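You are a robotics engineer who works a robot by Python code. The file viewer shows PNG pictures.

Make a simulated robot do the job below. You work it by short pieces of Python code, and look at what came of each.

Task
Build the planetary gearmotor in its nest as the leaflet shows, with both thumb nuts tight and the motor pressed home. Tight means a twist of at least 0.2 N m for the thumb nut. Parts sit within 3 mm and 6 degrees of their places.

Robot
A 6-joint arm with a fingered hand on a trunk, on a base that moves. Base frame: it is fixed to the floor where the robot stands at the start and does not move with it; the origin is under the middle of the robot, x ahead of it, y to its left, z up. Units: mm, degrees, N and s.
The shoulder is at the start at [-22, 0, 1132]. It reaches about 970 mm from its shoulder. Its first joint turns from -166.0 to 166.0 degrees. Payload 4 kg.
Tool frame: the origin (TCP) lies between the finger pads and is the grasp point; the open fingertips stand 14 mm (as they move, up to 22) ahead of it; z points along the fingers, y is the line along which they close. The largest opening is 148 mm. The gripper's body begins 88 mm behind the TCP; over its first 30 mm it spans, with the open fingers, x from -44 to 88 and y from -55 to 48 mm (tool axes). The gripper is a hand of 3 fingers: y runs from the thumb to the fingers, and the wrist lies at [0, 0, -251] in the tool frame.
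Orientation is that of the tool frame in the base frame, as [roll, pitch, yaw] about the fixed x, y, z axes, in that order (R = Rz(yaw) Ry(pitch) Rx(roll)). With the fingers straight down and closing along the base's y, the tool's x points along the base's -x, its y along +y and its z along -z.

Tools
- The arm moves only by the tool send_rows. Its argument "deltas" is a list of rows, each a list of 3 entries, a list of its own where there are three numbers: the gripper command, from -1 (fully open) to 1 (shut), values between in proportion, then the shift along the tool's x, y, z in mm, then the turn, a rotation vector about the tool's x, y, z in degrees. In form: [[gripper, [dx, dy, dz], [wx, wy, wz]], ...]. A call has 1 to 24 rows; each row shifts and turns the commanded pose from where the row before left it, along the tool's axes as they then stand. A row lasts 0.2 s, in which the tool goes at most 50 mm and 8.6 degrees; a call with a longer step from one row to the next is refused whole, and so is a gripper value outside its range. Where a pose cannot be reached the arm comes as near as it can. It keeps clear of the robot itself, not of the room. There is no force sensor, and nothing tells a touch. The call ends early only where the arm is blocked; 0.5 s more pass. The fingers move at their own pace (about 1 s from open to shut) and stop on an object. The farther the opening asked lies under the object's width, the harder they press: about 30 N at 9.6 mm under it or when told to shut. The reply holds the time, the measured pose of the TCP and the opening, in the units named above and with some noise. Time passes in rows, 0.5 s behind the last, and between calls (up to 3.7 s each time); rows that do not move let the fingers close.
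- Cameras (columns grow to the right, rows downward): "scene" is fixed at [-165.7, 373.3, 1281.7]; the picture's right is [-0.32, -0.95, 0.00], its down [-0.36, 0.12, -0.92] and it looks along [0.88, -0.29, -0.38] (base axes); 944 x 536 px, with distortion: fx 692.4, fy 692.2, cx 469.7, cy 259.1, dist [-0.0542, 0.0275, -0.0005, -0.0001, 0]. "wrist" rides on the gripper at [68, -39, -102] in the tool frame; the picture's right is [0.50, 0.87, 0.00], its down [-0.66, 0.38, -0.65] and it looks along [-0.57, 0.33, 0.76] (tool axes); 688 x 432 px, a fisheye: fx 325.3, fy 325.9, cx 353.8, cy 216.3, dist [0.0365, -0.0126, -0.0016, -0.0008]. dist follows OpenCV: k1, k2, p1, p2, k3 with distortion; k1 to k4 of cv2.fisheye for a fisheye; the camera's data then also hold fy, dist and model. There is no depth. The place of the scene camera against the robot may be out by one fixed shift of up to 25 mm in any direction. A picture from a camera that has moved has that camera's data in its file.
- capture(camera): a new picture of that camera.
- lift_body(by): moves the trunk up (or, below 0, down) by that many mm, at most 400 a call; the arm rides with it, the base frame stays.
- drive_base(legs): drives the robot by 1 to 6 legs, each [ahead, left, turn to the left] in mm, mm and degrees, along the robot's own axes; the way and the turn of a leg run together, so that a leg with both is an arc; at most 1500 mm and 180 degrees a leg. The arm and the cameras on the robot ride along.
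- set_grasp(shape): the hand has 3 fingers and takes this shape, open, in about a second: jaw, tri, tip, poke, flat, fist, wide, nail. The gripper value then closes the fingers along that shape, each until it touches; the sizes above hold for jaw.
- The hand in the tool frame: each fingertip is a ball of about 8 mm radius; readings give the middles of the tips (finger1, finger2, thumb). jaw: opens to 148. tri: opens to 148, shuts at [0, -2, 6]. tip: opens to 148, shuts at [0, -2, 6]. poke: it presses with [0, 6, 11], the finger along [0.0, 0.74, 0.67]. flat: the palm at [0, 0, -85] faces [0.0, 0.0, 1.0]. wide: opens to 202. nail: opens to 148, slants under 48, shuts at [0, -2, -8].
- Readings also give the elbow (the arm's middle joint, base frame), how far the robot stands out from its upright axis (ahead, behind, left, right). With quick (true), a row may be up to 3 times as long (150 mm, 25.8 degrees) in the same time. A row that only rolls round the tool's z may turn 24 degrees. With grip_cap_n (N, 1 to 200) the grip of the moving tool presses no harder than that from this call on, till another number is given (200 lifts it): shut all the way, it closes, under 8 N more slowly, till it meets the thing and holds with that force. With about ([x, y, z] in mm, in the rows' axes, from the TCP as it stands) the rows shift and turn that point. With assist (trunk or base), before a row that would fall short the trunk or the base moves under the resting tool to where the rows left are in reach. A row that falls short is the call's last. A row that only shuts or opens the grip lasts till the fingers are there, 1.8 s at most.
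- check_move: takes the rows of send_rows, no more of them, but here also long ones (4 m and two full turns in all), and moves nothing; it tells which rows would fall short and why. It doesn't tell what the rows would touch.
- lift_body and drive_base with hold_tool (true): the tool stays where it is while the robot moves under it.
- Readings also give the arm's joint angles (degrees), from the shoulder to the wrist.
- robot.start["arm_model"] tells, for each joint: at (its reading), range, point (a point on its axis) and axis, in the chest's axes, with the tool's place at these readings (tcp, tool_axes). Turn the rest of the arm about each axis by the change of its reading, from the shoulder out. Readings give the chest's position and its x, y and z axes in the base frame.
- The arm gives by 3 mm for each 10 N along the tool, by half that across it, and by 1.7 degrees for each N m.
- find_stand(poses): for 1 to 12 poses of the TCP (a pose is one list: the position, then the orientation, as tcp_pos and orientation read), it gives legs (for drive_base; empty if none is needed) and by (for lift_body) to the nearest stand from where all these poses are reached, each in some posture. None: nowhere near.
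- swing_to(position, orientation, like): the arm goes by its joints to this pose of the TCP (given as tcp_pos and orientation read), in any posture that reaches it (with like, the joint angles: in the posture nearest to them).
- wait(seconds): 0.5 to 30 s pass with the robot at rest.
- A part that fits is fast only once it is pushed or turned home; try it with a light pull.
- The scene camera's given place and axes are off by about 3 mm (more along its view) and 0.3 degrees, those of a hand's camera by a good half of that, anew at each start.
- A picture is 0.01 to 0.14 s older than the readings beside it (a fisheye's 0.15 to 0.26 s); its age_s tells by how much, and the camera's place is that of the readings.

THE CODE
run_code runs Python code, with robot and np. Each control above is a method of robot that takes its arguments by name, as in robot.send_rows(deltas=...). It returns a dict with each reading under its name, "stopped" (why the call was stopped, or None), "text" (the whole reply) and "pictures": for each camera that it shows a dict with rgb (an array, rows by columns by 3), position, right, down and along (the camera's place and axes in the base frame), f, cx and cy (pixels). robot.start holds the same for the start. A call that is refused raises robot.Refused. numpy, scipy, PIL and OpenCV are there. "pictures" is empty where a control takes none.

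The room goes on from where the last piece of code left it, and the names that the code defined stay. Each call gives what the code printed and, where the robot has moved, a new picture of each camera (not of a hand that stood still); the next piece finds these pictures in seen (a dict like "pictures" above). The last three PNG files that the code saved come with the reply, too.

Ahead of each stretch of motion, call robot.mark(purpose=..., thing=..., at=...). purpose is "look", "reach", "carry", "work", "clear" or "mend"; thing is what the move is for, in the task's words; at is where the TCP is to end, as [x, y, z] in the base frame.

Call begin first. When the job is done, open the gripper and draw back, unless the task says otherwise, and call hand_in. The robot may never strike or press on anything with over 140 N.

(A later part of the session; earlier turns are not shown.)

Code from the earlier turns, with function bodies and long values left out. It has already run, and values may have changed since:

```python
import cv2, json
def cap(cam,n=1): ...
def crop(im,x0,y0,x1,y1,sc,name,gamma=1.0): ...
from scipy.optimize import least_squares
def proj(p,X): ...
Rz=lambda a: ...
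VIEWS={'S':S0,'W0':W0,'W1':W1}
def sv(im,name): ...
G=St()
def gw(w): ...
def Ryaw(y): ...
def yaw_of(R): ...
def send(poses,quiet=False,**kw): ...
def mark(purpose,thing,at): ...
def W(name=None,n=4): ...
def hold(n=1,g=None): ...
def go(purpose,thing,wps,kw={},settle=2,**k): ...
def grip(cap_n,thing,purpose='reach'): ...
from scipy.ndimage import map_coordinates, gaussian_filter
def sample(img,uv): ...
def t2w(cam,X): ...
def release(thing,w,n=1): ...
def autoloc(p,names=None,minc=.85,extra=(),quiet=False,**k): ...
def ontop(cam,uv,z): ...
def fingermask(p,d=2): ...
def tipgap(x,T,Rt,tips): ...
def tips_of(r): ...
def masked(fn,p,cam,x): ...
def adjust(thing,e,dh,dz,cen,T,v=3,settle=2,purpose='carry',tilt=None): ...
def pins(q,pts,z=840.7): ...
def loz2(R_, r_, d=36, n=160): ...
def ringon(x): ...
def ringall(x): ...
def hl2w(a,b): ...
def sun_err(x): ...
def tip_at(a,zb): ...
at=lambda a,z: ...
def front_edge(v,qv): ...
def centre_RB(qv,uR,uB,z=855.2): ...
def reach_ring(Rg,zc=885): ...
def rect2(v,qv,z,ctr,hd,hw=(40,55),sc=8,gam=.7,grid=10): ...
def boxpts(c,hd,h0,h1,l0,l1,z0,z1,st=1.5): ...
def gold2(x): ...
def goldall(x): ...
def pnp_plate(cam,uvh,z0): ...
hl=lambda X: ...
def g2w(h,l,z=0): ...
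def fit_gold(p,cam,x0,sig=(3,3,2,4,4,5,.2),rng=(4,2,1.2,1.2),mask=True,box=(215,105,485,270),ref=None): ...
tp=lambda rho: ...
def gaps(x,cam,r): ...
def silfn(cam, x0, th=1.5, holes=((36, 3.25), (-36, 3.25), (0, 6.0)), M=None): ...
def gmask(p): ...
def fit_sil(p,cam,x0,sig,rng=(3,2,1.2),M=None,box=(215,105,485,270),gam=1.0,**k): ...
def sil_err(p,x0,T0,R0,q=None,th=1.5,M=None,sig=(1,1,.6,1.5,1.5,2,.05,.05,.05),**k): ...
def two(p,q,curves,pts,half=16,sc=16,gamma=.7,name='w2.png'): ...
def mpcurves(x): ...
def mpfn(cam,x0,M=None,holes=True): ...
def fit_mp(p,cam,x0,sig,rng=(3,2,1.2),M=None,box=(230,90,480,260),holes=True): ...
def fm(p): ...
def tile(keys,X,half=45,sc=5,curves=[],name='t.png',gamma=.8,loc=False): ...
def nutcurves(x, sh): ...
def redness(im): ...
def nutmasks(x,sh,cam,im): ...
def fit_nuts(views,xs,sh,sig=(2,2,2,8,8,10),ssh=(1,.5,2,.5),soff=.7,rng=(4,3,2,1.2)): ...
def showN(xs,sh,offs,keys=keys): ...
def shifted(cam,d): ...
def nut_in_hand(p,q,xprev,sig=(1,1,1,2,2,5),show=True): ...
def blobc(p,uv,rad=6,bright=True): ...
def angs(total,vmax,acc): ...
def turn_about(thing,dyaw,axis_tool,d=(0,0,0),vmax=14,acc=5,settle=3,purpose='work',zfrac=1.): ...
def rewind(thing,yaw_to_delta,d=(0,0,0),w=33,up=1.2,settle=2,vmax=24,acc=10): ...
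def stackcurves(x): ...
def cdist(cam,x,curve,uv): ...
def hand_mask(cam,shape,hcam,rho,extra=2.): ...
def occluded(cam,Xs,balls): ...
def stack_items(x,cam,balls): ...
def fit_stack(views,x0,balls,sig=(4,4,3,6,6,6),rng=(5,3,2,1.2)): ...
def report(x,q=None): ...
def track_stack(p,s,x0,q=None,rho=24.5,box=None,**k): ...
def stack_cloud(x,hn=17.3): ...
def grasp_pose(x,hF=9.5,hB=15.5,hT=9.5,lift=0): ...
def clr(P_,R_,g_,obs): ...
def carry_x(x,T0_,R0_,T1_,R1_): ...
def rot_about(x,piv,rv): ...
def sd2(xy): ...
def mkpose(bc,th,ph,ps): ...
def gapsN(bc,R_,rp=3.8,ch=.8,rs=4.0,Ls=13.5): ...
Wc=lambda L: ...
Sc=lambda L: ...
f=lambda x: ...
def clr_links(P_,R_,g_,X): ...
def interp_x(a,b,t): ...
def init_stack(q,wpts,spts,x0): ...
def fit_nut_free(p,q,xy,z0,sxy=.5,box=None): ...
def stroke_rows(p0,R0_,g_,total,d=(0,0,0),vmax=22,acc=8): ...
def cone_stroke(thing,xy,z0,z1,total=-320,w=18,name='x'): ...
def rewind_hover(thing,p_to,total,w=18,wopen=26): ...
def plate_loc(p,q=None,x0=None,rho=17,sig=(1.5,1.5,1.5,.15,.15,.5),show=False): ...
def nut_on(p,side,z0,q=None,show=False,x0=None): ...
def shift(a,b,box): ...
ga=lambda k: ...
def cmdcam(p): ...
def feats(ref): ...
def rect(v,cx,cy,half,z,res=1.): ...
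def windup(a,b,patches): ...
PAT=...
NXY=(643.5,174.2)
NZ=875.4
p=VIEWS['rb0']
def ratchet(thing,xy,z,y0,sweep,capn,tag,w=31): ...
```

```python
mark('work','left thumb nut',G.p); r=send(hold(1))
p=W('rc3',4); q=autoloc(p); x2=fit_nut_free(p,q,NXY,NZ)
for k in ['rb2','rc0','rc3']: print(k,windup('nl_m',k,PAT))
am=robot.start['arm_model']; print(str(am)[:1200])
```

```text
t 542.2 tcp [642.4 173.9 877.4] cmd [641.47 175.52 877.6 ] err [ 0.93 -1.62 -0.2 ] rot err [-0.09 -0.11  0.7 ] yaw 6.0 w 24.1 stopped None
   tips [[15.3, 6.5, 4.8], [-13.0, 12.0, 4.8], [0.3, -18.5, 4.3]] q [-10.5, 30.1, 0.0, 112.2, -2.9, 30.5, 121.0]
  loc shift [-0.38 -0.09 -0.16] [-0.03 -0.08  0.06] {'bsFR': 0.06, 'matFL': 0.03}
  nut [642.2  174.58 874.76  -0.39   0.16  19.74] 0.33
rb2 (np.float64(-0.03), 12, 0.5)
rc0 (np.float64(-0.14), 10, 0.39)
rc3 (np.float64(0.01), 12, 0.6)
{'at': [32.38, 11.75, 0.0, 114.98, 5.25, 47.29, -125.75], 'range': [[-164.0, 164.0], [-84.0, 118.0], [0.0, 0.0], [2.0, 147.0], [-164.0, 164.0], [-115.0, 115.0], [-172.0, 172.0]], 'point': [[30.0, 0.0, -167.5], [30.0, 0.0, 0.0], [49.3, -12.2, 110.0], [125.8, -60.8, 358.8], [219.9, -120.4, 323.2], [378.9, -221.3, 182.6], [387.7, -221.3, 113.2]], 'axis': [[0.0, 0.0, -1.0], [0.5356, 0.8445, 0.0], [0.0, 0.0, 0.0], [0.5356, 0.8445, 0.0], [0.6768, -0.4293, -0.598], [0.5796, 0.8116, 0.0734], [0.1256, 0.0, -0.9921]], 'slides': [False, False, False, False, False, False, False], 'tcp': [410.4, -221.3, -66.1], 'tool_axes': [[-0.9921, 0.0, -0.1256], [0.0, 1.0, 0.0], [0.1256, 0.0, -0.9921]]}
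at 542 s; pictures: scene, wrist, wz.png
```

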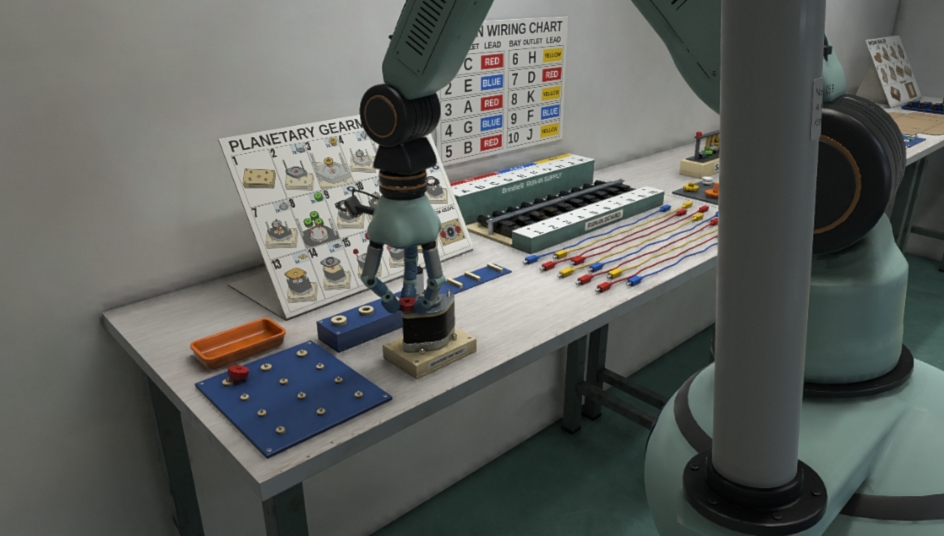

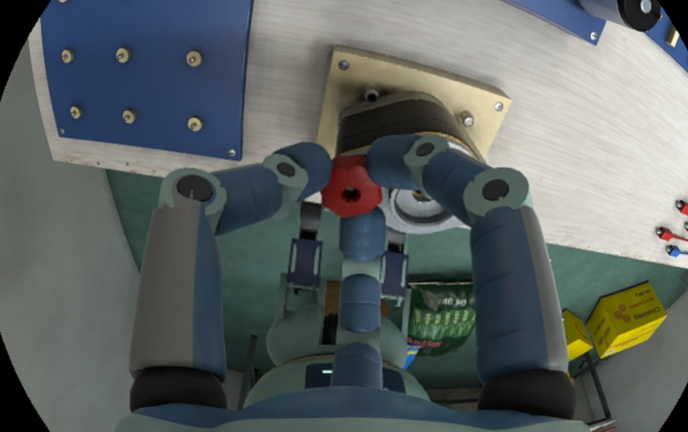

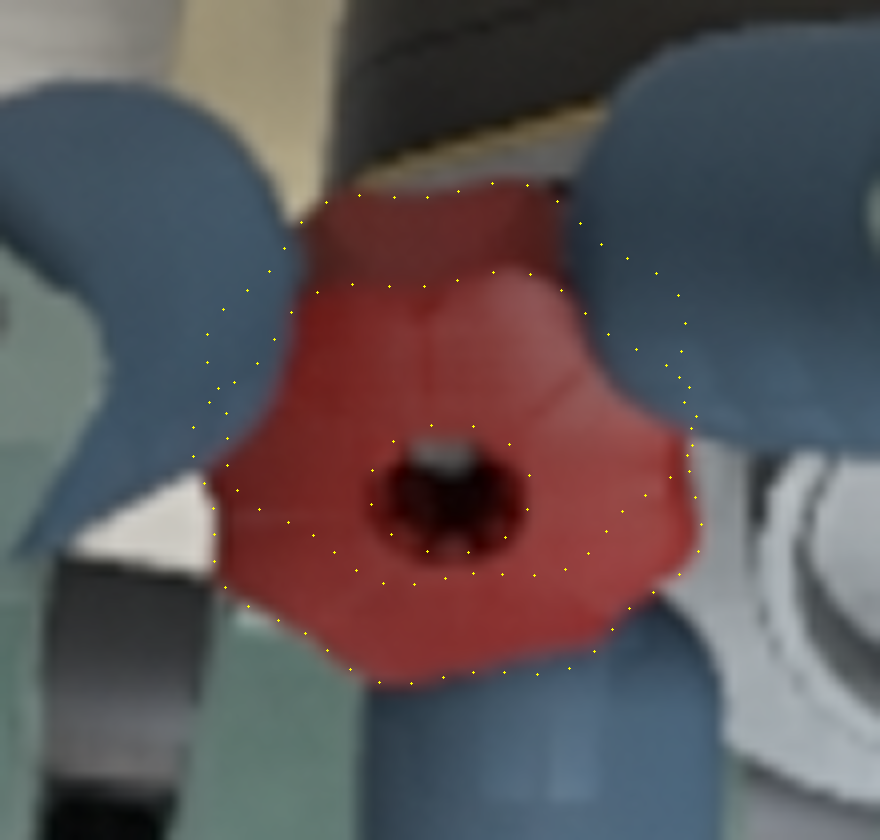

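```python
def ratchet(thing,xy,z,y0,sweep,capn,tag,w=32,vmax=9):
    mark('work',thing,G.p); r=send(hold(1,gw(w)),grip_cap_n=200,quiet=True); W(tag+'0',2)
    r=go('work',thing,[dict(p=[xy[0],xy[1],z],yaw=y0,w=w,v=25)],settle=1,kw=dict(quiet=True))
    p=W(tag+'1',4); q=autoloc(p,quiet=True); x1=fit_nut_free(p,q,NXY,NZ); print('nut-T',(x1[:3]-t2w(q,[0,0,0])).round(2))
    mark('work',thing,G.p); r=send(hold(1,1.)+hold(1,1.),grip_cap_n=capn)
    r=turn_about(thing,-sweep,(0,-.5),vmax=vmax,acc=4,settle=1)
    p=W(tag+'2',3); q=autoloc(p,quiet=True); x2=fit_nut_free(p,q,NXY,NZ); print('nut-T',(x2[:3]-t2w(q,[0,0,0])).round(2),'turned',round((x1[5]-x2[5]+5)%45-5,1),'of',sweep,'age',p.get('age_s'))
    s=cap('scene',8); VIEWS['s_'+tag]=s; crop(s['f32'],375,265,480,375,9,'s.png',.7)
    a=[cv2.resize(np.clip(VIEWS[k]['f32'][80:260,290:480],0,255),None,fx=4.5,fy=4.5,interpolation=cv2.INTER_LANCZOS4) for k in [tag+'1',tag+'2']]
    sv((255*(np.clip(np.hstack(a),0,255)/255)**.7).astype(np.uint8),'t.png')
ratchet('left thumb nut',(641.4,175.6),877.8,33,32,200,'rd')
for k in ['rd0','rd1','rd2']: print(k,windup('nl_m',k,PAT))
```

```text
nut [643.26 174.41 875.18  -0.7   -0.86  16.75] 0.25
nut-T [-0.71 -0.04 -4.72]
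t 546.5 tcp [643.2 174.4 877.7] cmd [641.4 175.6 877.8] err [ 1.8 -1.2 -0.1] rot err [-0.03 -0.14  0.4 ] yaw 33.0 w 27.2 stopped None
   tips [[14.1, 8.5, 3.8], [-13.9, 9.9, 5.2], [0.7, -17.4, 4.6]] q [-10.5, 30.1, 0.0, 112.1, -2.9, 30.6, 94.2]
t 548.2 tcp [641.5 174.9 879.9] cmd [641.14 175.52 877.8 ] err [ 0.36 -0.62  2.1 ] rot err [0.3  0.01 0.9 ] yaw 1.0 w 26.8 stopped None
   tips [[16.9, 4.2, 4.1], [-11.1, 12.9, 4.2], [0.7, -17.4, 4.6]] q [-10.4, 30.0, 0.0, 112.2, -2.3, 30.6, 125.1]
  nut [642.66 174.57 875.48  -0.16   0.22   7.39] 0.32
nut-T [-0.86  0.25 -4.32] turned 9.4 of 32 age 0.235
rd0 (np.float64(-0.05), 10, 0.3)
rd1 (np.float64(-0.21), 3, 0.1)
rd2 (np.float64(0.58), 8, 1.81)
at 548 s; pictures: scene, wrist, wz.png, s.png, t.png
```

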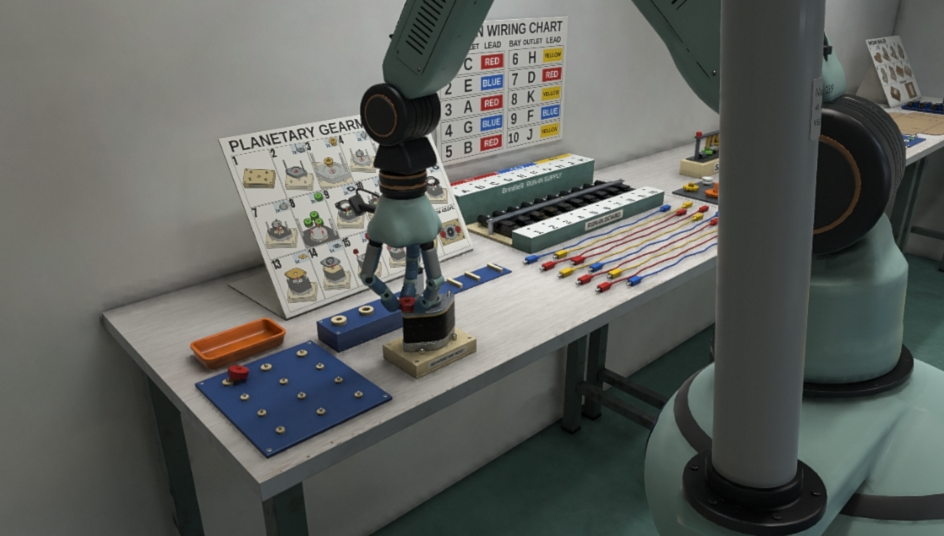

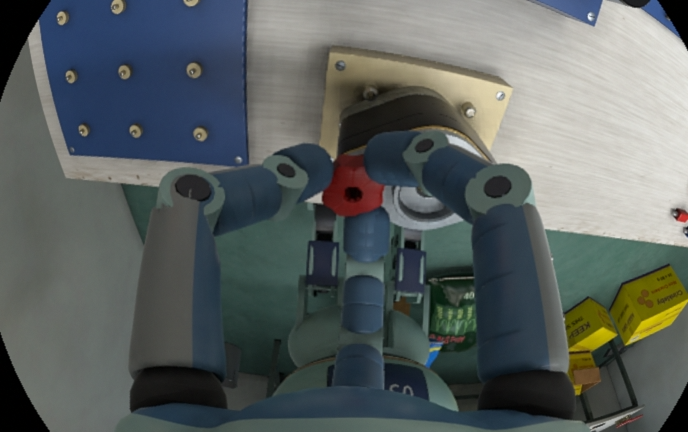

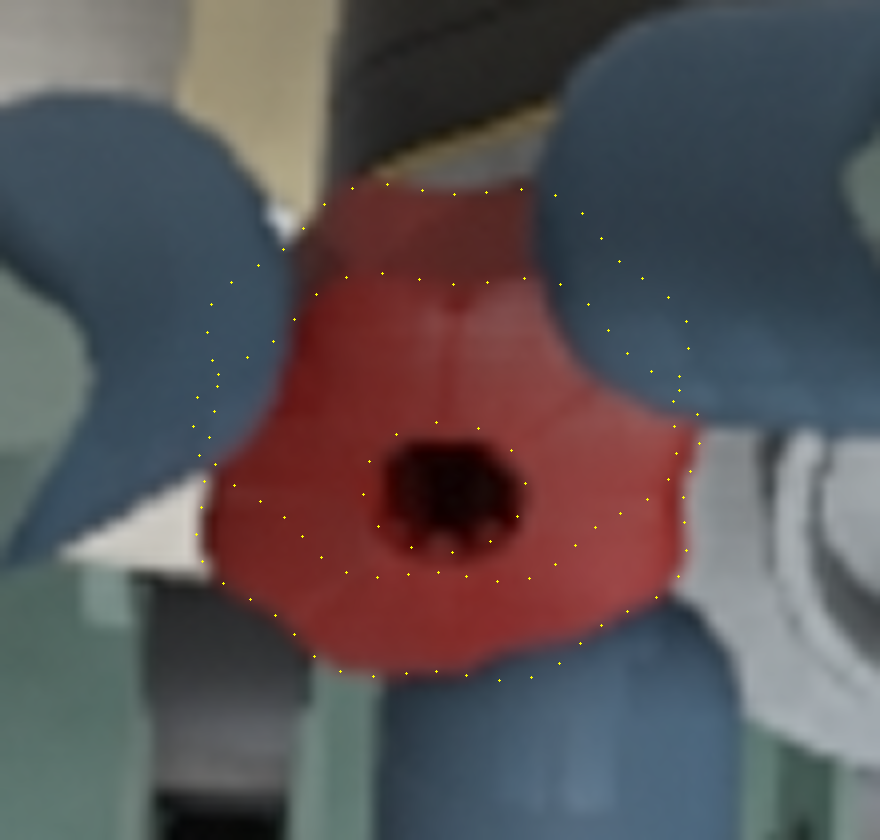

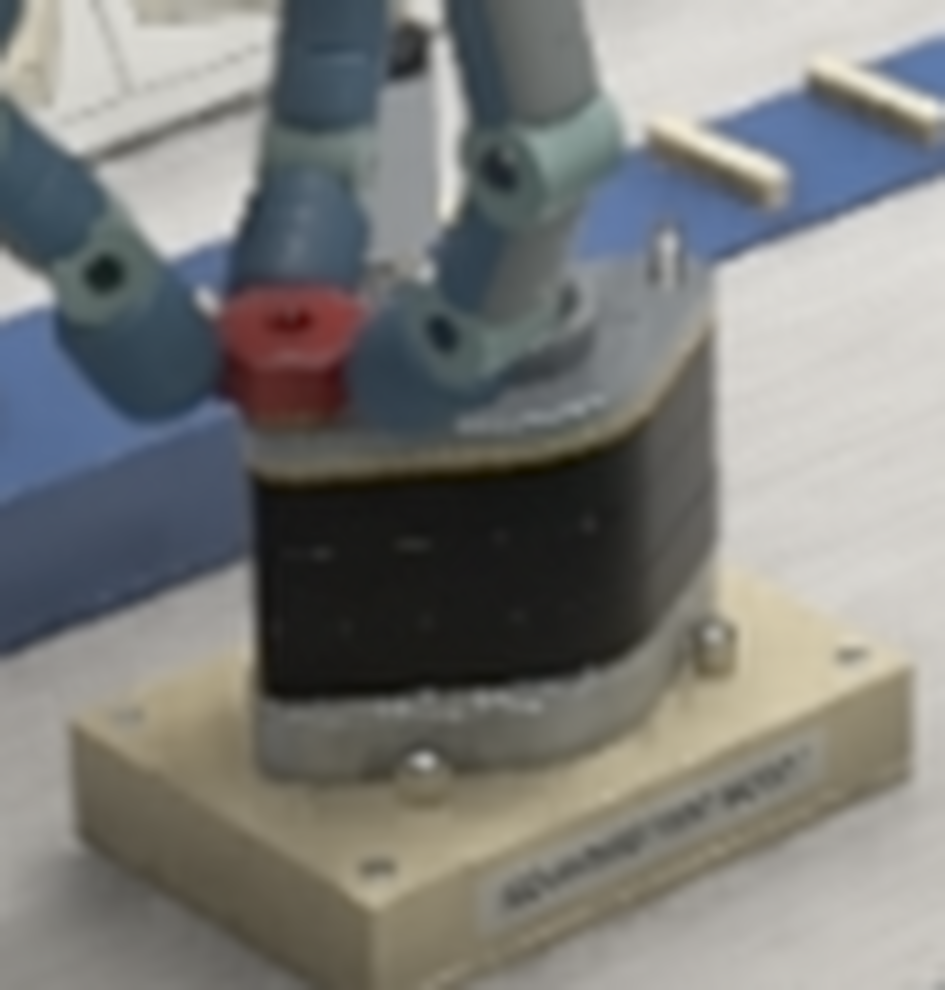

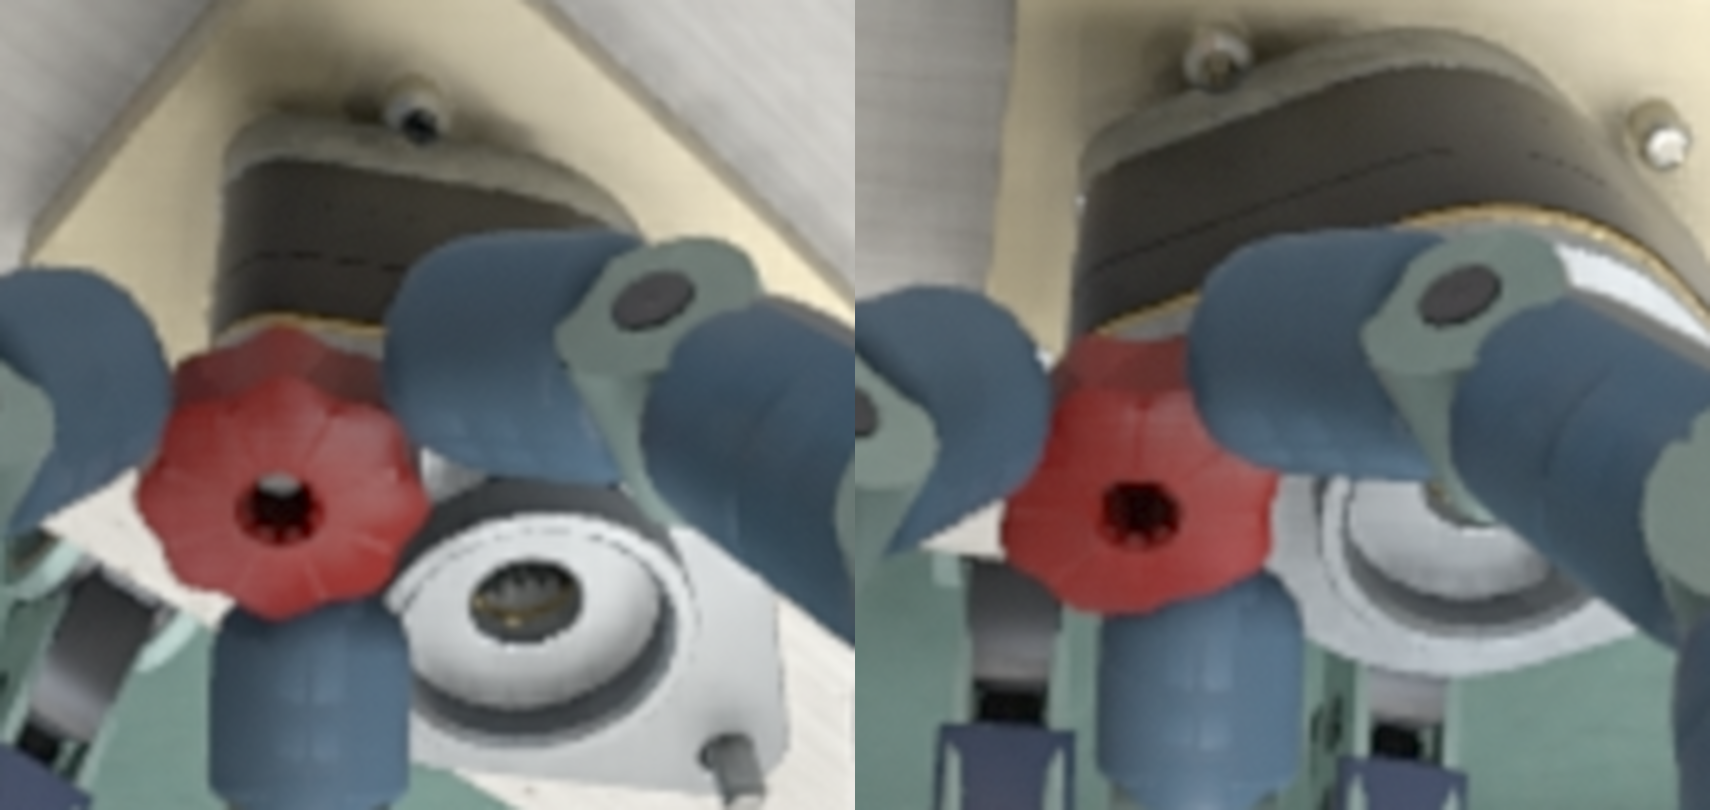

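```python
mark('work','left thumb nut',G.p); r=send(hold(2))
p=W('rd3',4); q=autoloc(p); x2=fit_nut_free(p,q,NXY,NZ)
for k in ['rd0','rd2','rd3']: print(k,windup('nl_m',k,PAT),windup('rd3',k,PAT))
for g_ in G.log[-14:]:
    r_=g_[3]; print(round(yaw_of(g_[1]),1),round(g_[2],2),r_['time'] if 'time' in r_ else '',r_['orientation'],r_['width'],r_['fingertips'])
```

```text
t 548.6 tcp [641.7 174.6 880.1] cmd [641.14 175.52 877.8 ] err [ 0.56 -0.92  2.3 ] rot err [0.2  0.01 0.9 ] yaw 1.0 w 26.7 stopped None
   tips [[14.6, 6.1, 4.4], [-13.9, 11.0, 4.7], [0.7, -17.4, 4.6]] q [-10.4, 30.0, 0.0, 112.2, -2.4, 30.6, 125.2]
  loc shift [-0.02  0.23 -0.01] [ 0.01 -0.08  0.02] {'bsFR': 0.02, 'matFL': 0.04}
  nut [643.44 175.3  877.12   0.09  -0.5   30.5 ] 0.35
rd0 (np.float64(-0.05), 10, 0.3) (np.float64(-0.51), 6, 0.2)
rd2 (np.float64(0.58), 8, 1.81) (np.float64(0.09), 9, 0.22)
rd3 (np.float64(0.51), 8, 2.42) (np.float64(0.0), 10, 0.0)
7.0 0.58 532.7 [180.0, 0.2, 7.6] 28.8 [[17.6, 10.8, 6.3], [-18.0, 11.1, 6.4], [0.0, -20.8, 4.8]]
33.0 0.58 534.0 [180.0, 0.1, 33.2] 31.7 [[20.0, 10.9, 6.3], [-19.8, 11.5, 5.7], [-0.2, -24.1, 5.7]]
33.0 1.0 534.9 [180.0, 0.1, 33.2] 23.3 [[15.1, 9.5, 5.4], [-15.4, 8.9, 5.0], [0.3, -18.0, 4.6]]
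6.0 1.0 537.1 [179.8, -0.1, 6.7] 24.0 [[15.1, 9.5, 5.4], [-13.6, 11.0, 4.4], [0.1, -17.5, 4.8]]
6.0 0.58 538.4 [179.8, -0.1, 6.6] 29.2 [[18.3, 10.8, 4.8], [-16.4, 12.0, 5.3], [-0.1, -19.6, 5.4]]
34.0 0.58 539.7 [179.7, 0.0, 34.5] 28.6 [[18.3, 10.8, 4.8], [-18.0, 12.1, 4.8], [-0.1, -19.6, 5.4]]
34.0 1.0 540.4 [179.7, 0.0, 34.4] 24.0 [[14.8, 8.7, 5.4], [-15.1, 10.1, 6.4], [-0.2, -19.0, 5.2]]
6.0 1.0 542.0 [179.9, -0.1, 6.7] 24.1 [[16.3, 5.5, 5.1], [-12.3, 11.7, 5.1], [0.3, -18.5, 4.3]]
6.0 1.0 542.2 [179.9, -0.1, 6.7] 24.1 [[15.3, 6.5, 4.8], [-13.0, 12.0, 4.8], [0.3, -18.5, 4.3]]
6.0 0.57 543.2 [180.0, 0.0, 6.7] 29.1 [[18.7, 7.8, 4.8], [-15.4, 13.9, 6.5], [0.2, -20.5, 5.8]]
33.0 0.57 544.8 [179.9, -0.2, 33.4] 29.8 [[18.7, 7.8, 4.8], [-15.3, 12.8, 4.4], [0.2, -20.5, 5.8]]
33.0 1.0 546.5 [179.9, -0.1, 33.4] 27.2 [[14.1, 8.5, 3.8], [-13.9, 9.9, 5.2], [0.7, -17.4, 4.6]]
1.0 1.0 548.2 [-179.7, 0.0, 1.9] 26.8 [[16.9, 4.2, 4.1], [-11.1, 12.9, 4.2], [0.7, -17.4, 4.6]]
1.0 1.0 548.6 [-179.8, 0.0, 1.9] 26.7 [[14.6, 6.1, 4.4], [-13.9, 11.0, 4.7], [0.7, -17.4, 4.6]]
at 549 s; pictures: scene, wrist, wz.png
```

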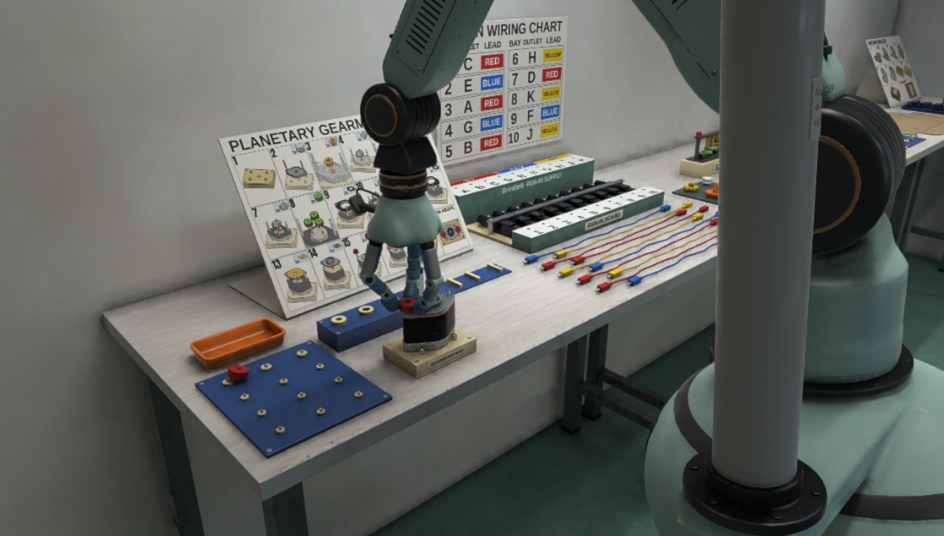

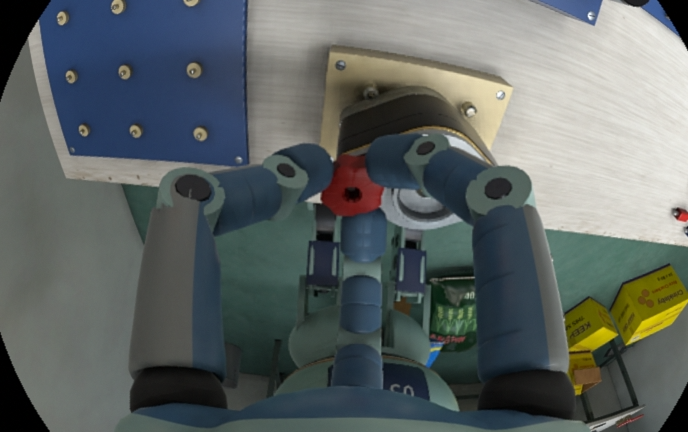

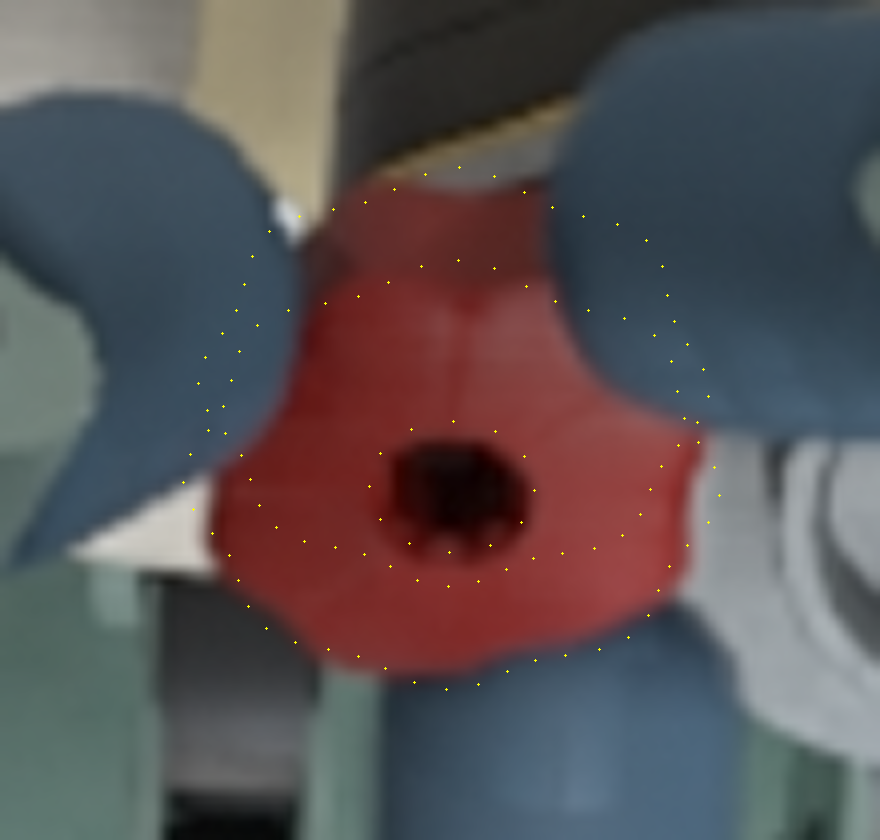

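```python
def ratchet2(thing,xy,z,y0,sweep,capn,tag,w=35,vmax=9):
    ps=[(G.p.copy(),Rz(3)@G.R,gw(w)),(G.p.copy(),Rz(6)@G.R,gw(w)),(G.p.copy(),Rz(8)@G.R,gw(w))]
    p0=G.p.copy(); ya=yaw_of(G.R)+8; tot=(y0-ya+180)%360-180; p1=np.array([xy[0],xy[1],z])
    ps+=[(p0+(p1-p0)*a/tot,Ryaw(ya+a),gw(w)) for a in angs(tot,8,4)]
    mark('work',thing,p1); r=send(ps+[ps[-1]],grip_cap_n=200)
    p=W(tag+'1',4); q=autoloc(p,quiet=True); x1=fit_nut_free(p,q,NXY,NZ); print('nut-T',(x1[:3]-t2w(q,[0,0,0])).round(2))
    mark('work',thing,G.p); r=send(hold(1,1.)+hold(1,1.),grip_cap_n=capn)
    r=turn_about(thing,-sweep,(0,-.5),vmax=vmax,acc=4,settle=2)
    p=W(tag+'2',3); q=autoloc(p,quiet=True); x2=fit_nut_free(p,q,NXY,NZ); print('nut-T',(x2[:3]-t2w(q,[0,0,0])).round(2),'turned',round((x1[5]-x2[5]+5)%45-5,1),'of',sweep,'age',p.get('age_s'))
    s=cap('scene',8); VIEWS['s_'+tag]=s; crop(s['f32'],375,265,480,375,9,'s.png',.7)
    a=[cv2.resize(np.clip(VIEWS[k]['f32'][80:260,290:480],0,255),None,fx=4.5,fy=4.5,interpolation=cv2.INTER_LANCZOS4) for k in [tag+'1',tag+'2']]
    sv((255*(np.clip(np.hstack(a),0,255)/255)**.7).astype(np.uint8),'t.png')
ratchet2('left thumb nut',(641.3,175.6),877.8,32,31,200,'re')
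for k in ['rd3','re1','re2']: print(k,windup('nl_m',k,PAT),windup('rd3',k,PAT))
```

```text
t 551.0 tcp [642.3 174.7 881.1] cmd [641.3 175.6 877.8] err [ 1.  -0.9  3.3] rot err [ 0.14 -0.03  0.4 ] yaw 32.0 w 31.7 stopped None
   tips [[16.8, 9.1, 4.9], [-18.4, 11.4, 5.9], [0.3, -21.0, 3.6]] q [-10.5, 29.8, 0.0, 112.1, -2.5, 30.9, 94.8]
  nut [643.16 174.08 875.8   -0.81  -8.28  -7.85] 0.36
nut-T [-0.71  0.23 -4.8 ]
t 552.4 tcp [642.2 174.9 879.8] cmd [641.3 175.6 877.8] err [ 0.9 -0.7  2. ] rot err [0.17 0.11 0.4 ] yaw 32.0 w 23.7 stopped None
   tips [[16.3, 9.2, 4.9], [-15.0, 9.1, 4.9], [-0.2, -17.6, 5.0]] q [-10.4, 30.0, 0.0, 112.1, -2.4, 30.9, 94.8]
t 554.2 tcp [642.1 175.1 879.7] cmd [641.04 175.52 877.8 ] err [ 1.06 -0.42  1.9 ] rot err [0.2 0.  0.8] yaw 1.0 w 23.9 stopped None
   tips [[17.4, 4.6, 3.9], [-12.4, 10.8, 3.6], [0.4, -16.6, 4.9]] q [-10.4, 30.0, 0.0, 112.1, -2.2, 30.8, 125.2]
  nut [643.48 173.68 875.35   3.84  -2.9   23.45] 0.37
nut-T [ 0.32 -0.95 -5.43] turned 13.7 of 31 age 0.223
rd3 (np.float64(0.51), 8, 2.42) (np.float64(0.0), 10, 0.0)
re1 (np.float64(-0.17), 4, 0.07) (np.float64(-0.15), 2, 0.0)
re2 (np.float64(0.29), 7, 2.13) (np.float64(-0.2), 7, 0.45)
at 554 s; pictures: scene, wrist, wz.png, s.png, t.png
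```

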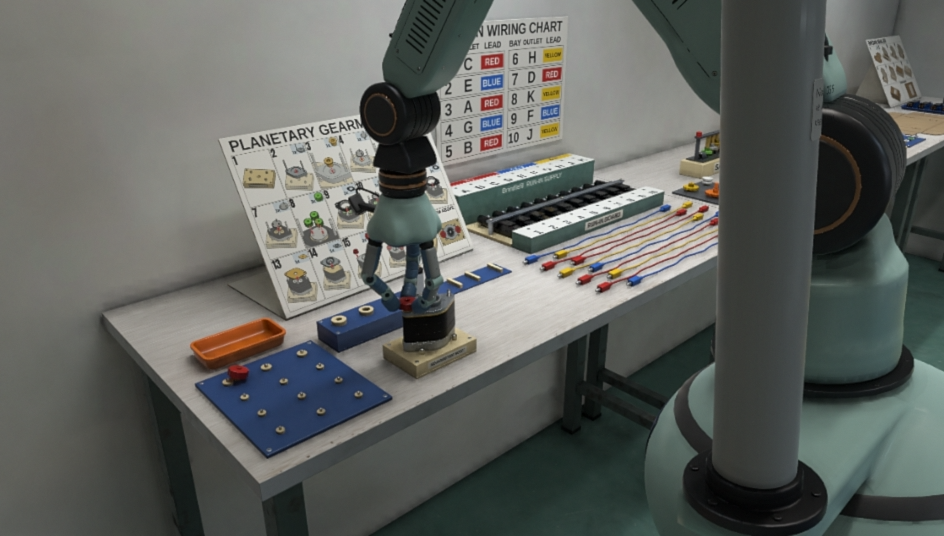

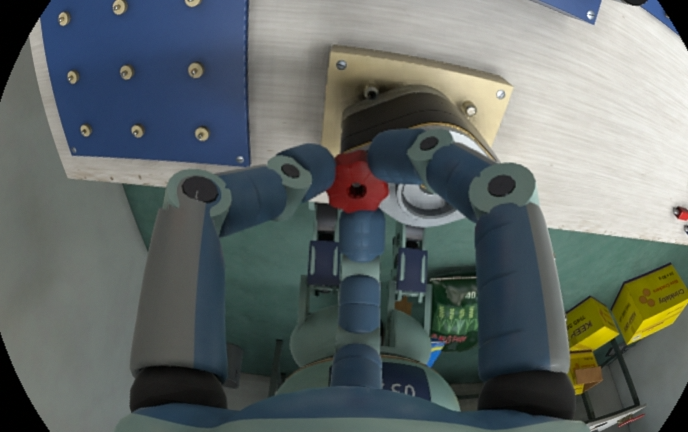

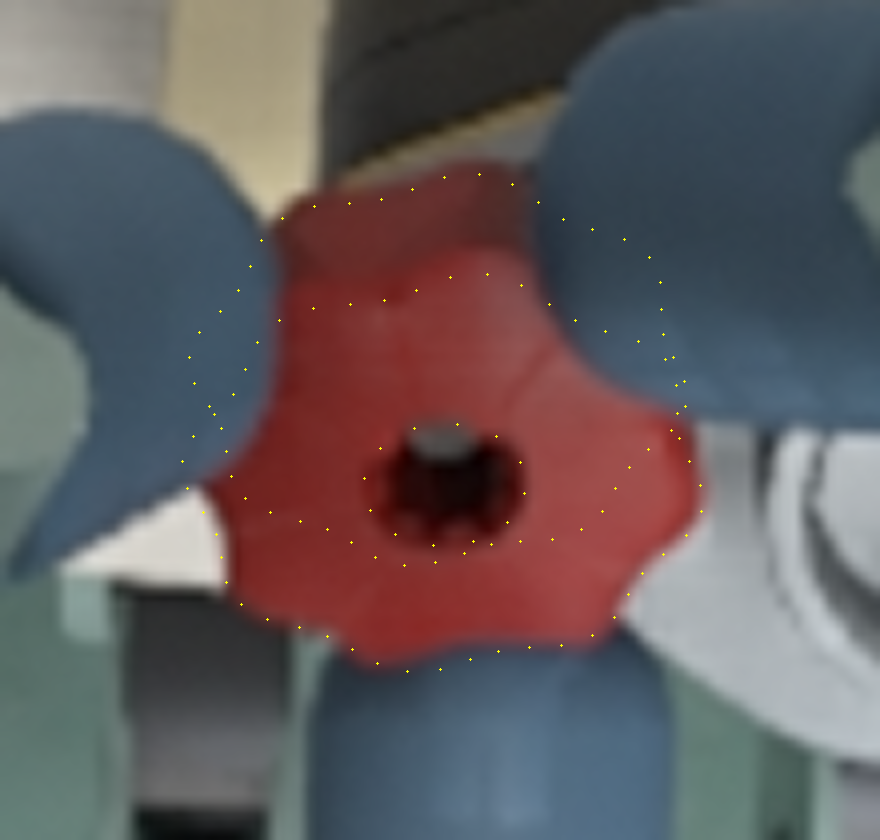

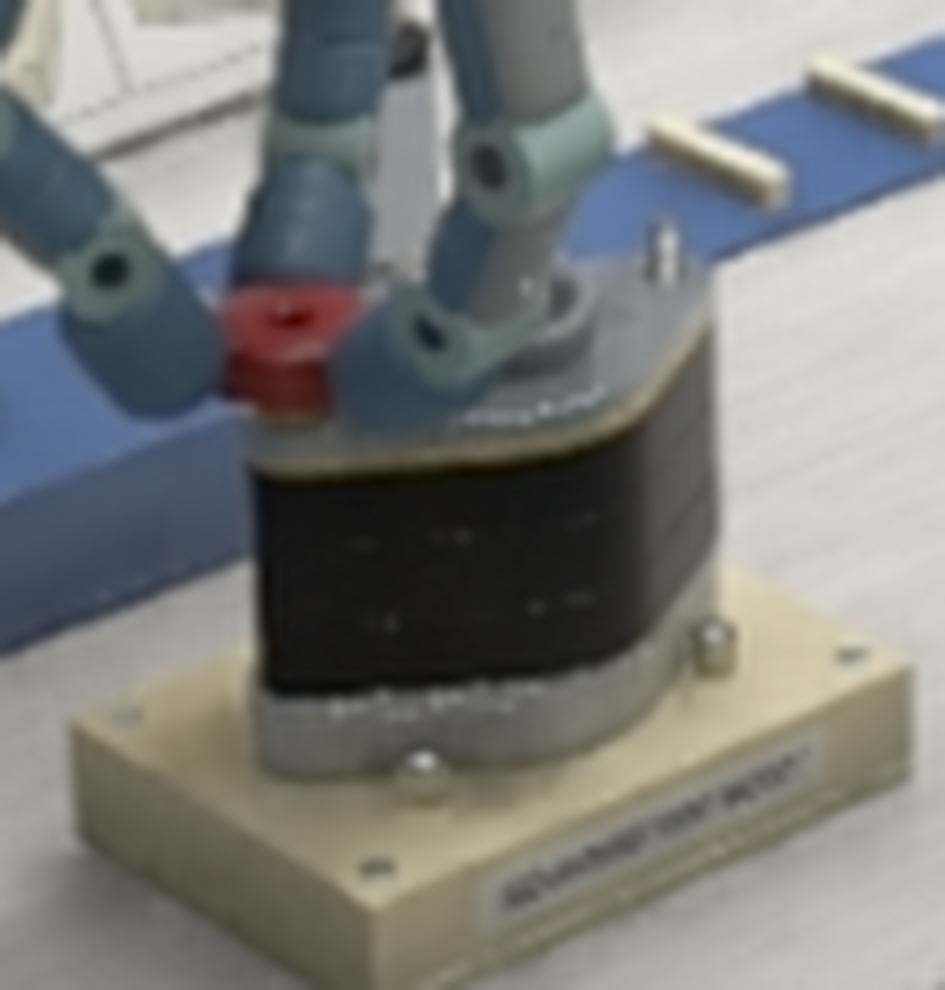

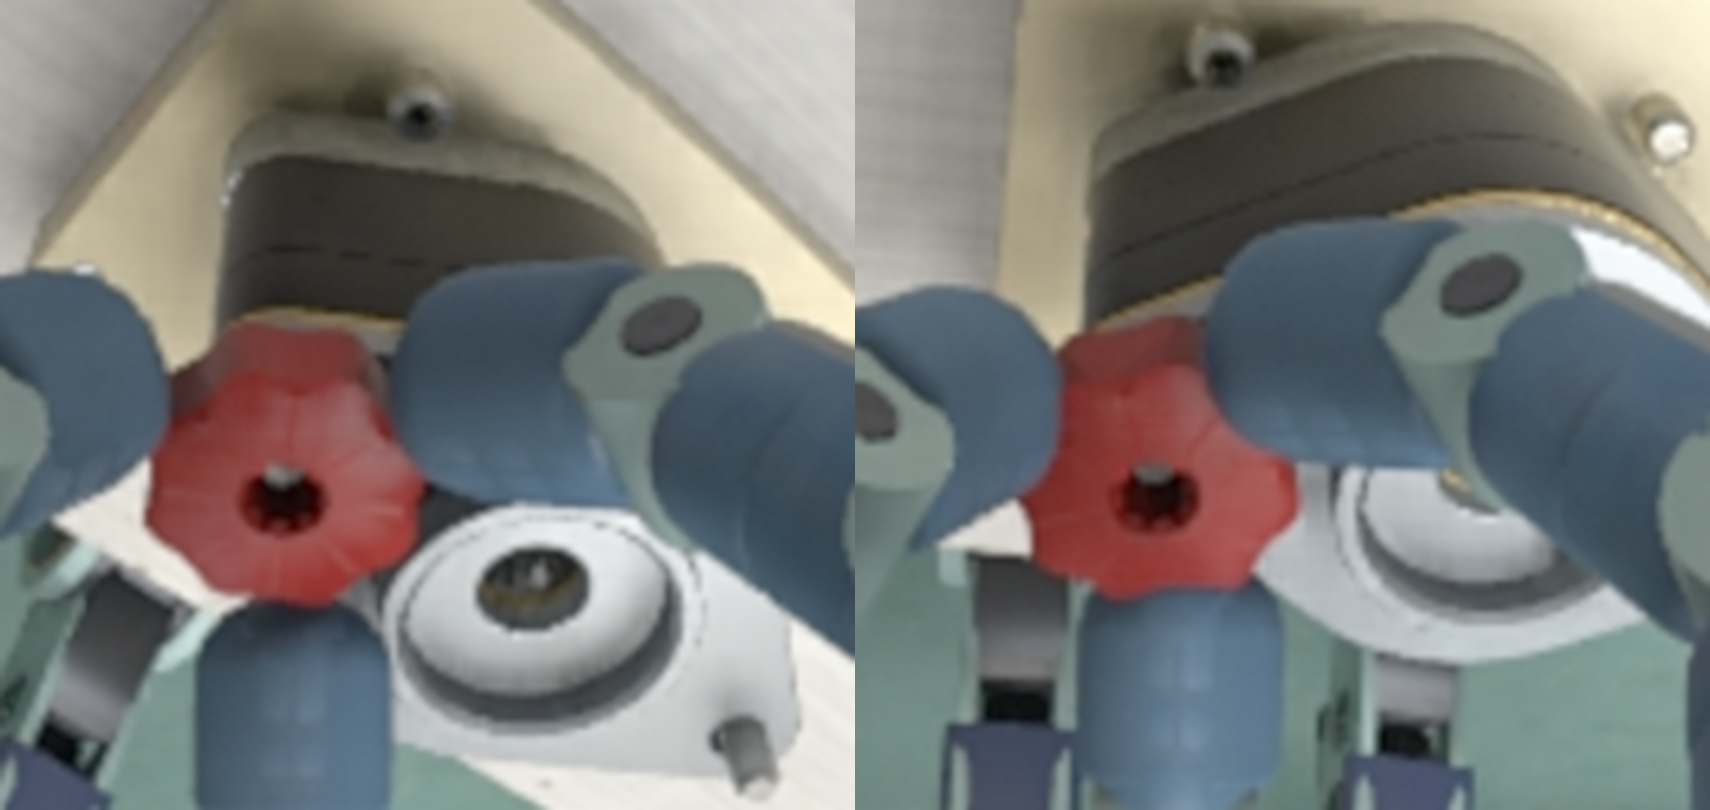

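```python
def phase(v,zrel=None):
    # 8th harmonic of the outline of the top face, anchored on the hole
    q=cmdcam(v); im=v['f32']; sub=im[172:212,336:374]; d=np.clip(25-sub.max(2),0,None); yy,xx=np.mgrid[172:212,336:374]; cy_,cx_=(d*yy).sum()/d.sum(),(d*xx).sum()/d.sum()
    best=[]
    red=gaussian_filter((im[...,0]-im[...,1:].mean(2))/(im.sum(2)/3+8),.6)[...,None]
    blue=gaussian_filter(((im[...,2]>im[...,0]*1.15)).astype(np.float32),1.2)[...,None]
    c=ontop(q,(cx_,cy_+.3),875.6); th=np.radians(np.arange(0,360,2.)); rr=np.arange(10,16.5,.1)
    X=c+np.stack([np.cos(th)[:,None]*rr,np.sin(th)[:,None]*rr,np.full((len(th),len(rr)),-.6)],-1)
    uv=proj(q,X.reshape(-1,3)).reshape(len(th),len(rr),2); Rd=sample(red,uv)[...,0]; lum=sample(gaussian_filter(im[...,0],.6)[...,None],uv)[...,0]
    camd=np.radians(yaw_of(v['cmd'][1])+30); rel=np.degrees((th-camd+np.pi)%(2*np.pi)-np.pi)
    g=np.where((abs(rel)<50)[:,None],-np.gradient(np.log(lum+5),axis=1),-np.gradient(Rd,axis=1)); re=rr[g.argmax(1)]
    bl=np.array([sample(blue,uv[i,g[i].argmax()][None])[0,0] for i in range(len(th))])
    ok=((abs(rel)<28)|(abs(rel)>85))&(re>10.5)&(re<16)&((bl<.6)|(abs(rel)>140))
    A=np.c_[np.ones_like(th),np.cos(th),np.sin(th),np.cos(8*th),np.sin(8*th)][ok]
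    s=least_squares(lambda y:A@y-re[ok],[13,0,0,0,0],loss='soft_l1',f_scale=.2).x
    return round(np.degrees(np.arctan2(s[4],s[3]))/8%45,1),round(float(np.hypot(s[3],s[4])),2),(round(cx_,1),round(cy_,1))
def f2x(v):
    im=v['f32']; row=im[232:240,325:395].mean(0); b=(row[:,2]>row[:,1]*1.15)&(row[:,2]>row[:,0]*1.4); xs=np.arange(325,395)[b]; return round(float(np.median(xs)),1)
for k in ['nl_v','nl_w','nl_x','ra0','ra1','ra2','rb0','rb1','rb2','rc0','rc1','rc3','rd0','rd1','rd2','rd3','re1','re2']:
    print(k,round(yaw_of(VIEWS[k]['cmd'][1])),phase(VIEWS[k]),f2x(VIEWS[k]))
mark('work','left thumb nut',G.p)
for i in range(3):
    r=send(hold(3),quiet=True); p=W('re3%d'%i,2); print(r['time'],r['orientation'],r['width'],r['fingertips'],phase(p),f2x(p),windup('rd3','re3%d'%i,PAT))
```

```text
nl_v 33 (np.float64(8.6), 0.45, (np.float64(354.6), np.float64(193.4))) 353.0
nl_w 19 (np.float64(2.0), 0.57, (np.float64(355.8), np.float64(192.9))) 357.0
nl_x 7 (np.float64(28.0), 0.49, (np.float64(356.2), np.float64(193.8))) 351.0
ra0 7 (np.float64(26.2), 0.66, (np.float64(353.6), np.float64(190.1))) 351.0
ra1 33 (np.float64(28.3), 0.53, (np.float64(352.5), np.float64(193.0))) 353.0
ra2 7 (np.float64(10.6), 0.65, (np.float64(354.5), np.float64(193.0))) 355.5
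rb0 7 (np.float64(8.7), 0.72, (np.float64(354.0), np.float64(191.5))) 355.5
rb1 33 (np.float64(5.6), 0.57, (np.float64(352.0), np.float64(191.8))) 353.0
rb2 6 (np.float64(31.0), 0.53, (np.float64(354.4), np.float64(193.2))) 358.5
rc0 6 (np.float64(29.3), 0.58, (np.float64(354.0), np.float64(192.4))) 357.0
rc1 34 (np.float64(30.7), 0.5, (np.float64(350.3), np.float64(192.5))) 354.0
rc3 6 (np.float64(20.2), 0.53, (np.float64(351.6), np.float64(193.6))) 362.5
rd0 6 (np.float64(18.2), 0.74, (np.float64(354.1), np.float64(191.9))) 363.0
rd1 33 (np.float64(16.3), 0.59, (np.float64(352.0), np.float64(192.3))) 359.0
rd2 1 (np.float64(13.4), 0.25, (np.float64(353.4), np.float64(192.5))) 366.5
rd3 1 (np.float64(11.4), 0.4, (np.float64(353.4), np.float64(192.8))) 365.0
re1 32 (np.float64(32.7), 0.67, (np.float64(353.4), np.float64(190.5))) 354.5
re2 1 (np.float64(21.9), 0.78, (np.float64(358.2), np.float64(189.6))) 361.5
555.0 [-179.8, 0.1, 1.9] 24.3 [[14.7, 9.2, 4.3], [-16.5, 8.0, 5.5], [-0.1, -17.0, 4.8]] (np.float64(13.4), 0.74, (np.float64(355.8), np.float64(191.9))) 353.0 (np.float64(-0.09), 8, 0.65)
556.1 [-179.7, -0.3, 1.5] 0.1 [[-12.1, 9.1, -4.2], [-3.0, -13.9, -1.0], [0.1, 6.8, -2.1]] (np.float64(35.7), 0.69, (np.float64(352.0), np.float64(176.8))) 358.0 (np.float64(-0.35), 6, 0.22)
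556.8 [-179.7, -0.3, 1.4] 0.1 [[-12.3, 9.0, -2.1], [-3.2, -14.4, -0.3], [0.1, 5.4, -0.4]] (np.float64(12.5), 1.12, (np.float64(372.7), np.float64(210.7))) 364.0 (np.float64(-0.52), 6, 0.69)
at 557 s; pictures: scene, wrist
```

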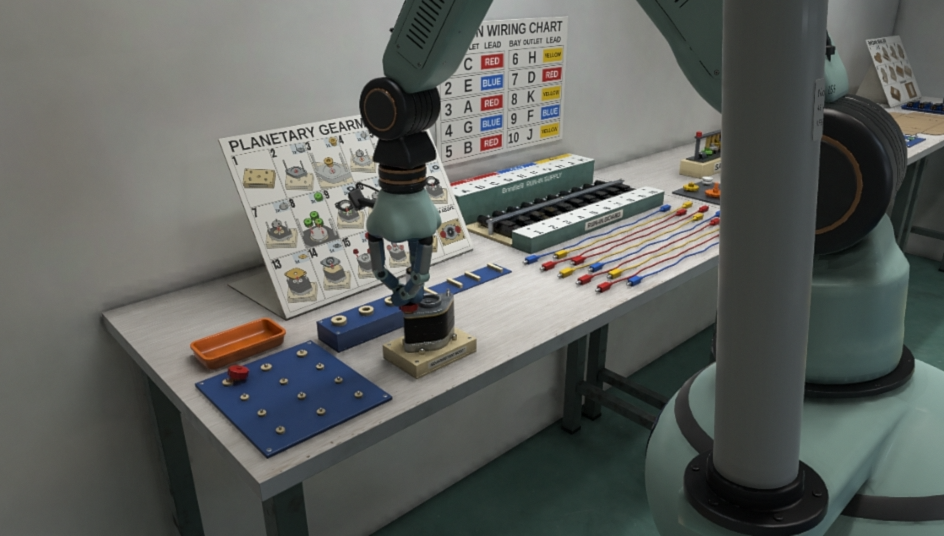

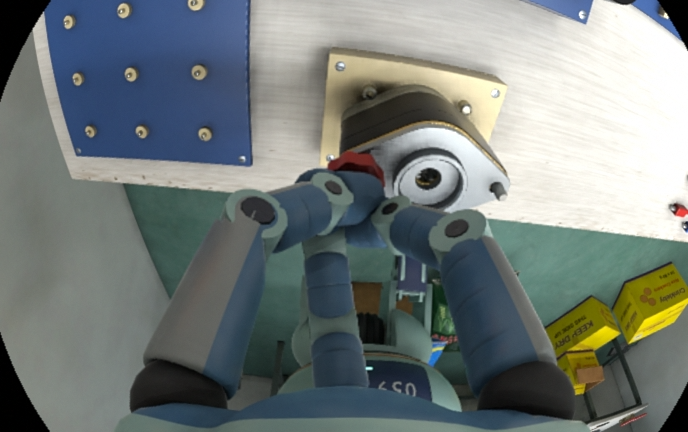

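```python
print(G.last['tcp_pos'])
a=[cv2.resize(np.clip(VIEWS[k]['f32'][80:260,290:480],0,255),None,fx=3,fy=3,interpolation=cv2.INTER_LANCZOS4) for k in ['re2','re30','re31']]
sv((255*(np.clip(np.hstack(a),0,255)/255)**.7).astype(np.uint8),'t.png')
r=go('mend','left thumb nut',[dict(p=[641.3,175.6,893],yaw=1,g=1.,v=40)],settle=0)
mark('mend','left thumb nut',G.p); r=send(hold(1,gw(36)),grip_cap_n=200); r=send(hold(1))
p=W('rf0',4); q=autoloc(p); xp,x,T=nut_on(p,1,13.2,q=q,show=True); print(windup('rd3','rf0',PAT))
s=cap('scene',8); VIEWS['s_rf0']=s; crop(s['f32'],375,265,480,375,9,'s.png',.7)
```

```text
[643.9, 175.4, 884.1]
t 557.7 tcp [642.6 173.2 896.2] cmd [641.3 175.6 893. ] err [ 1.3 -2.4  3.2] rot err [-0.1 -0.1  0.4] yaw 1.0 w 0.1 stopped None
   tips [[-8.6, 8.2, -0.6], [-10.3, -8.1, 5.6], [0.2, 2.6, 2.6]] q [-10.4, 28.1, 0.0, 112.1, -2.5, 32.7, 125.7]
t 558.6 tcp [642.6 173.3 896.1] cmd [641.3 175.6 893. ] err [ 1.3 -2.3  3.1] rot err [-0.1 -0.1  0.4] yaw 1.0 w 36.9 stopped None
   tips [[21.7, 12.3, 5.8], [-22.6, 13.3, 6.5], [-0.2, -26.2, 5.4]] q [-10.4, 28.1, 0.0, 112.0, -2.5, 32.7, 125.7]
t 558.9 tcp [642.6 173.3 896.1] cmd [641.3 175.6 893. ] err [ 1.3 -2.3  3.1] rot err [-0.1 -0.1  0.4] yaw 1.0 w 37.0 stopped None
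   tips [[21.7, 12.3, 5.8], [-22.6, 13.3, 6.5], [-0.2, -26.2, 5.4]] q [-10.4, 28.1, 0.0, 112.0, -2.5, 32.7, 125.7]
  loc shift [-0.16 -0.01  0.15] [-0.03 -0.01 -0.04] {'matFL': 0.03}
  plate [657.85 140.36 860.68  -0.1    0.54  25.49] 0.41 57 | nut h 12.33 dxy [-1.72  0.22] phase 42.9 e 0.3 | stud-T [ -0.84  -1.66 -34.36]
(np.float64(-0.49), 7, 1.35)
at 559 s; pictures: scene, wrist, w2.png, wz.png, s.png
```

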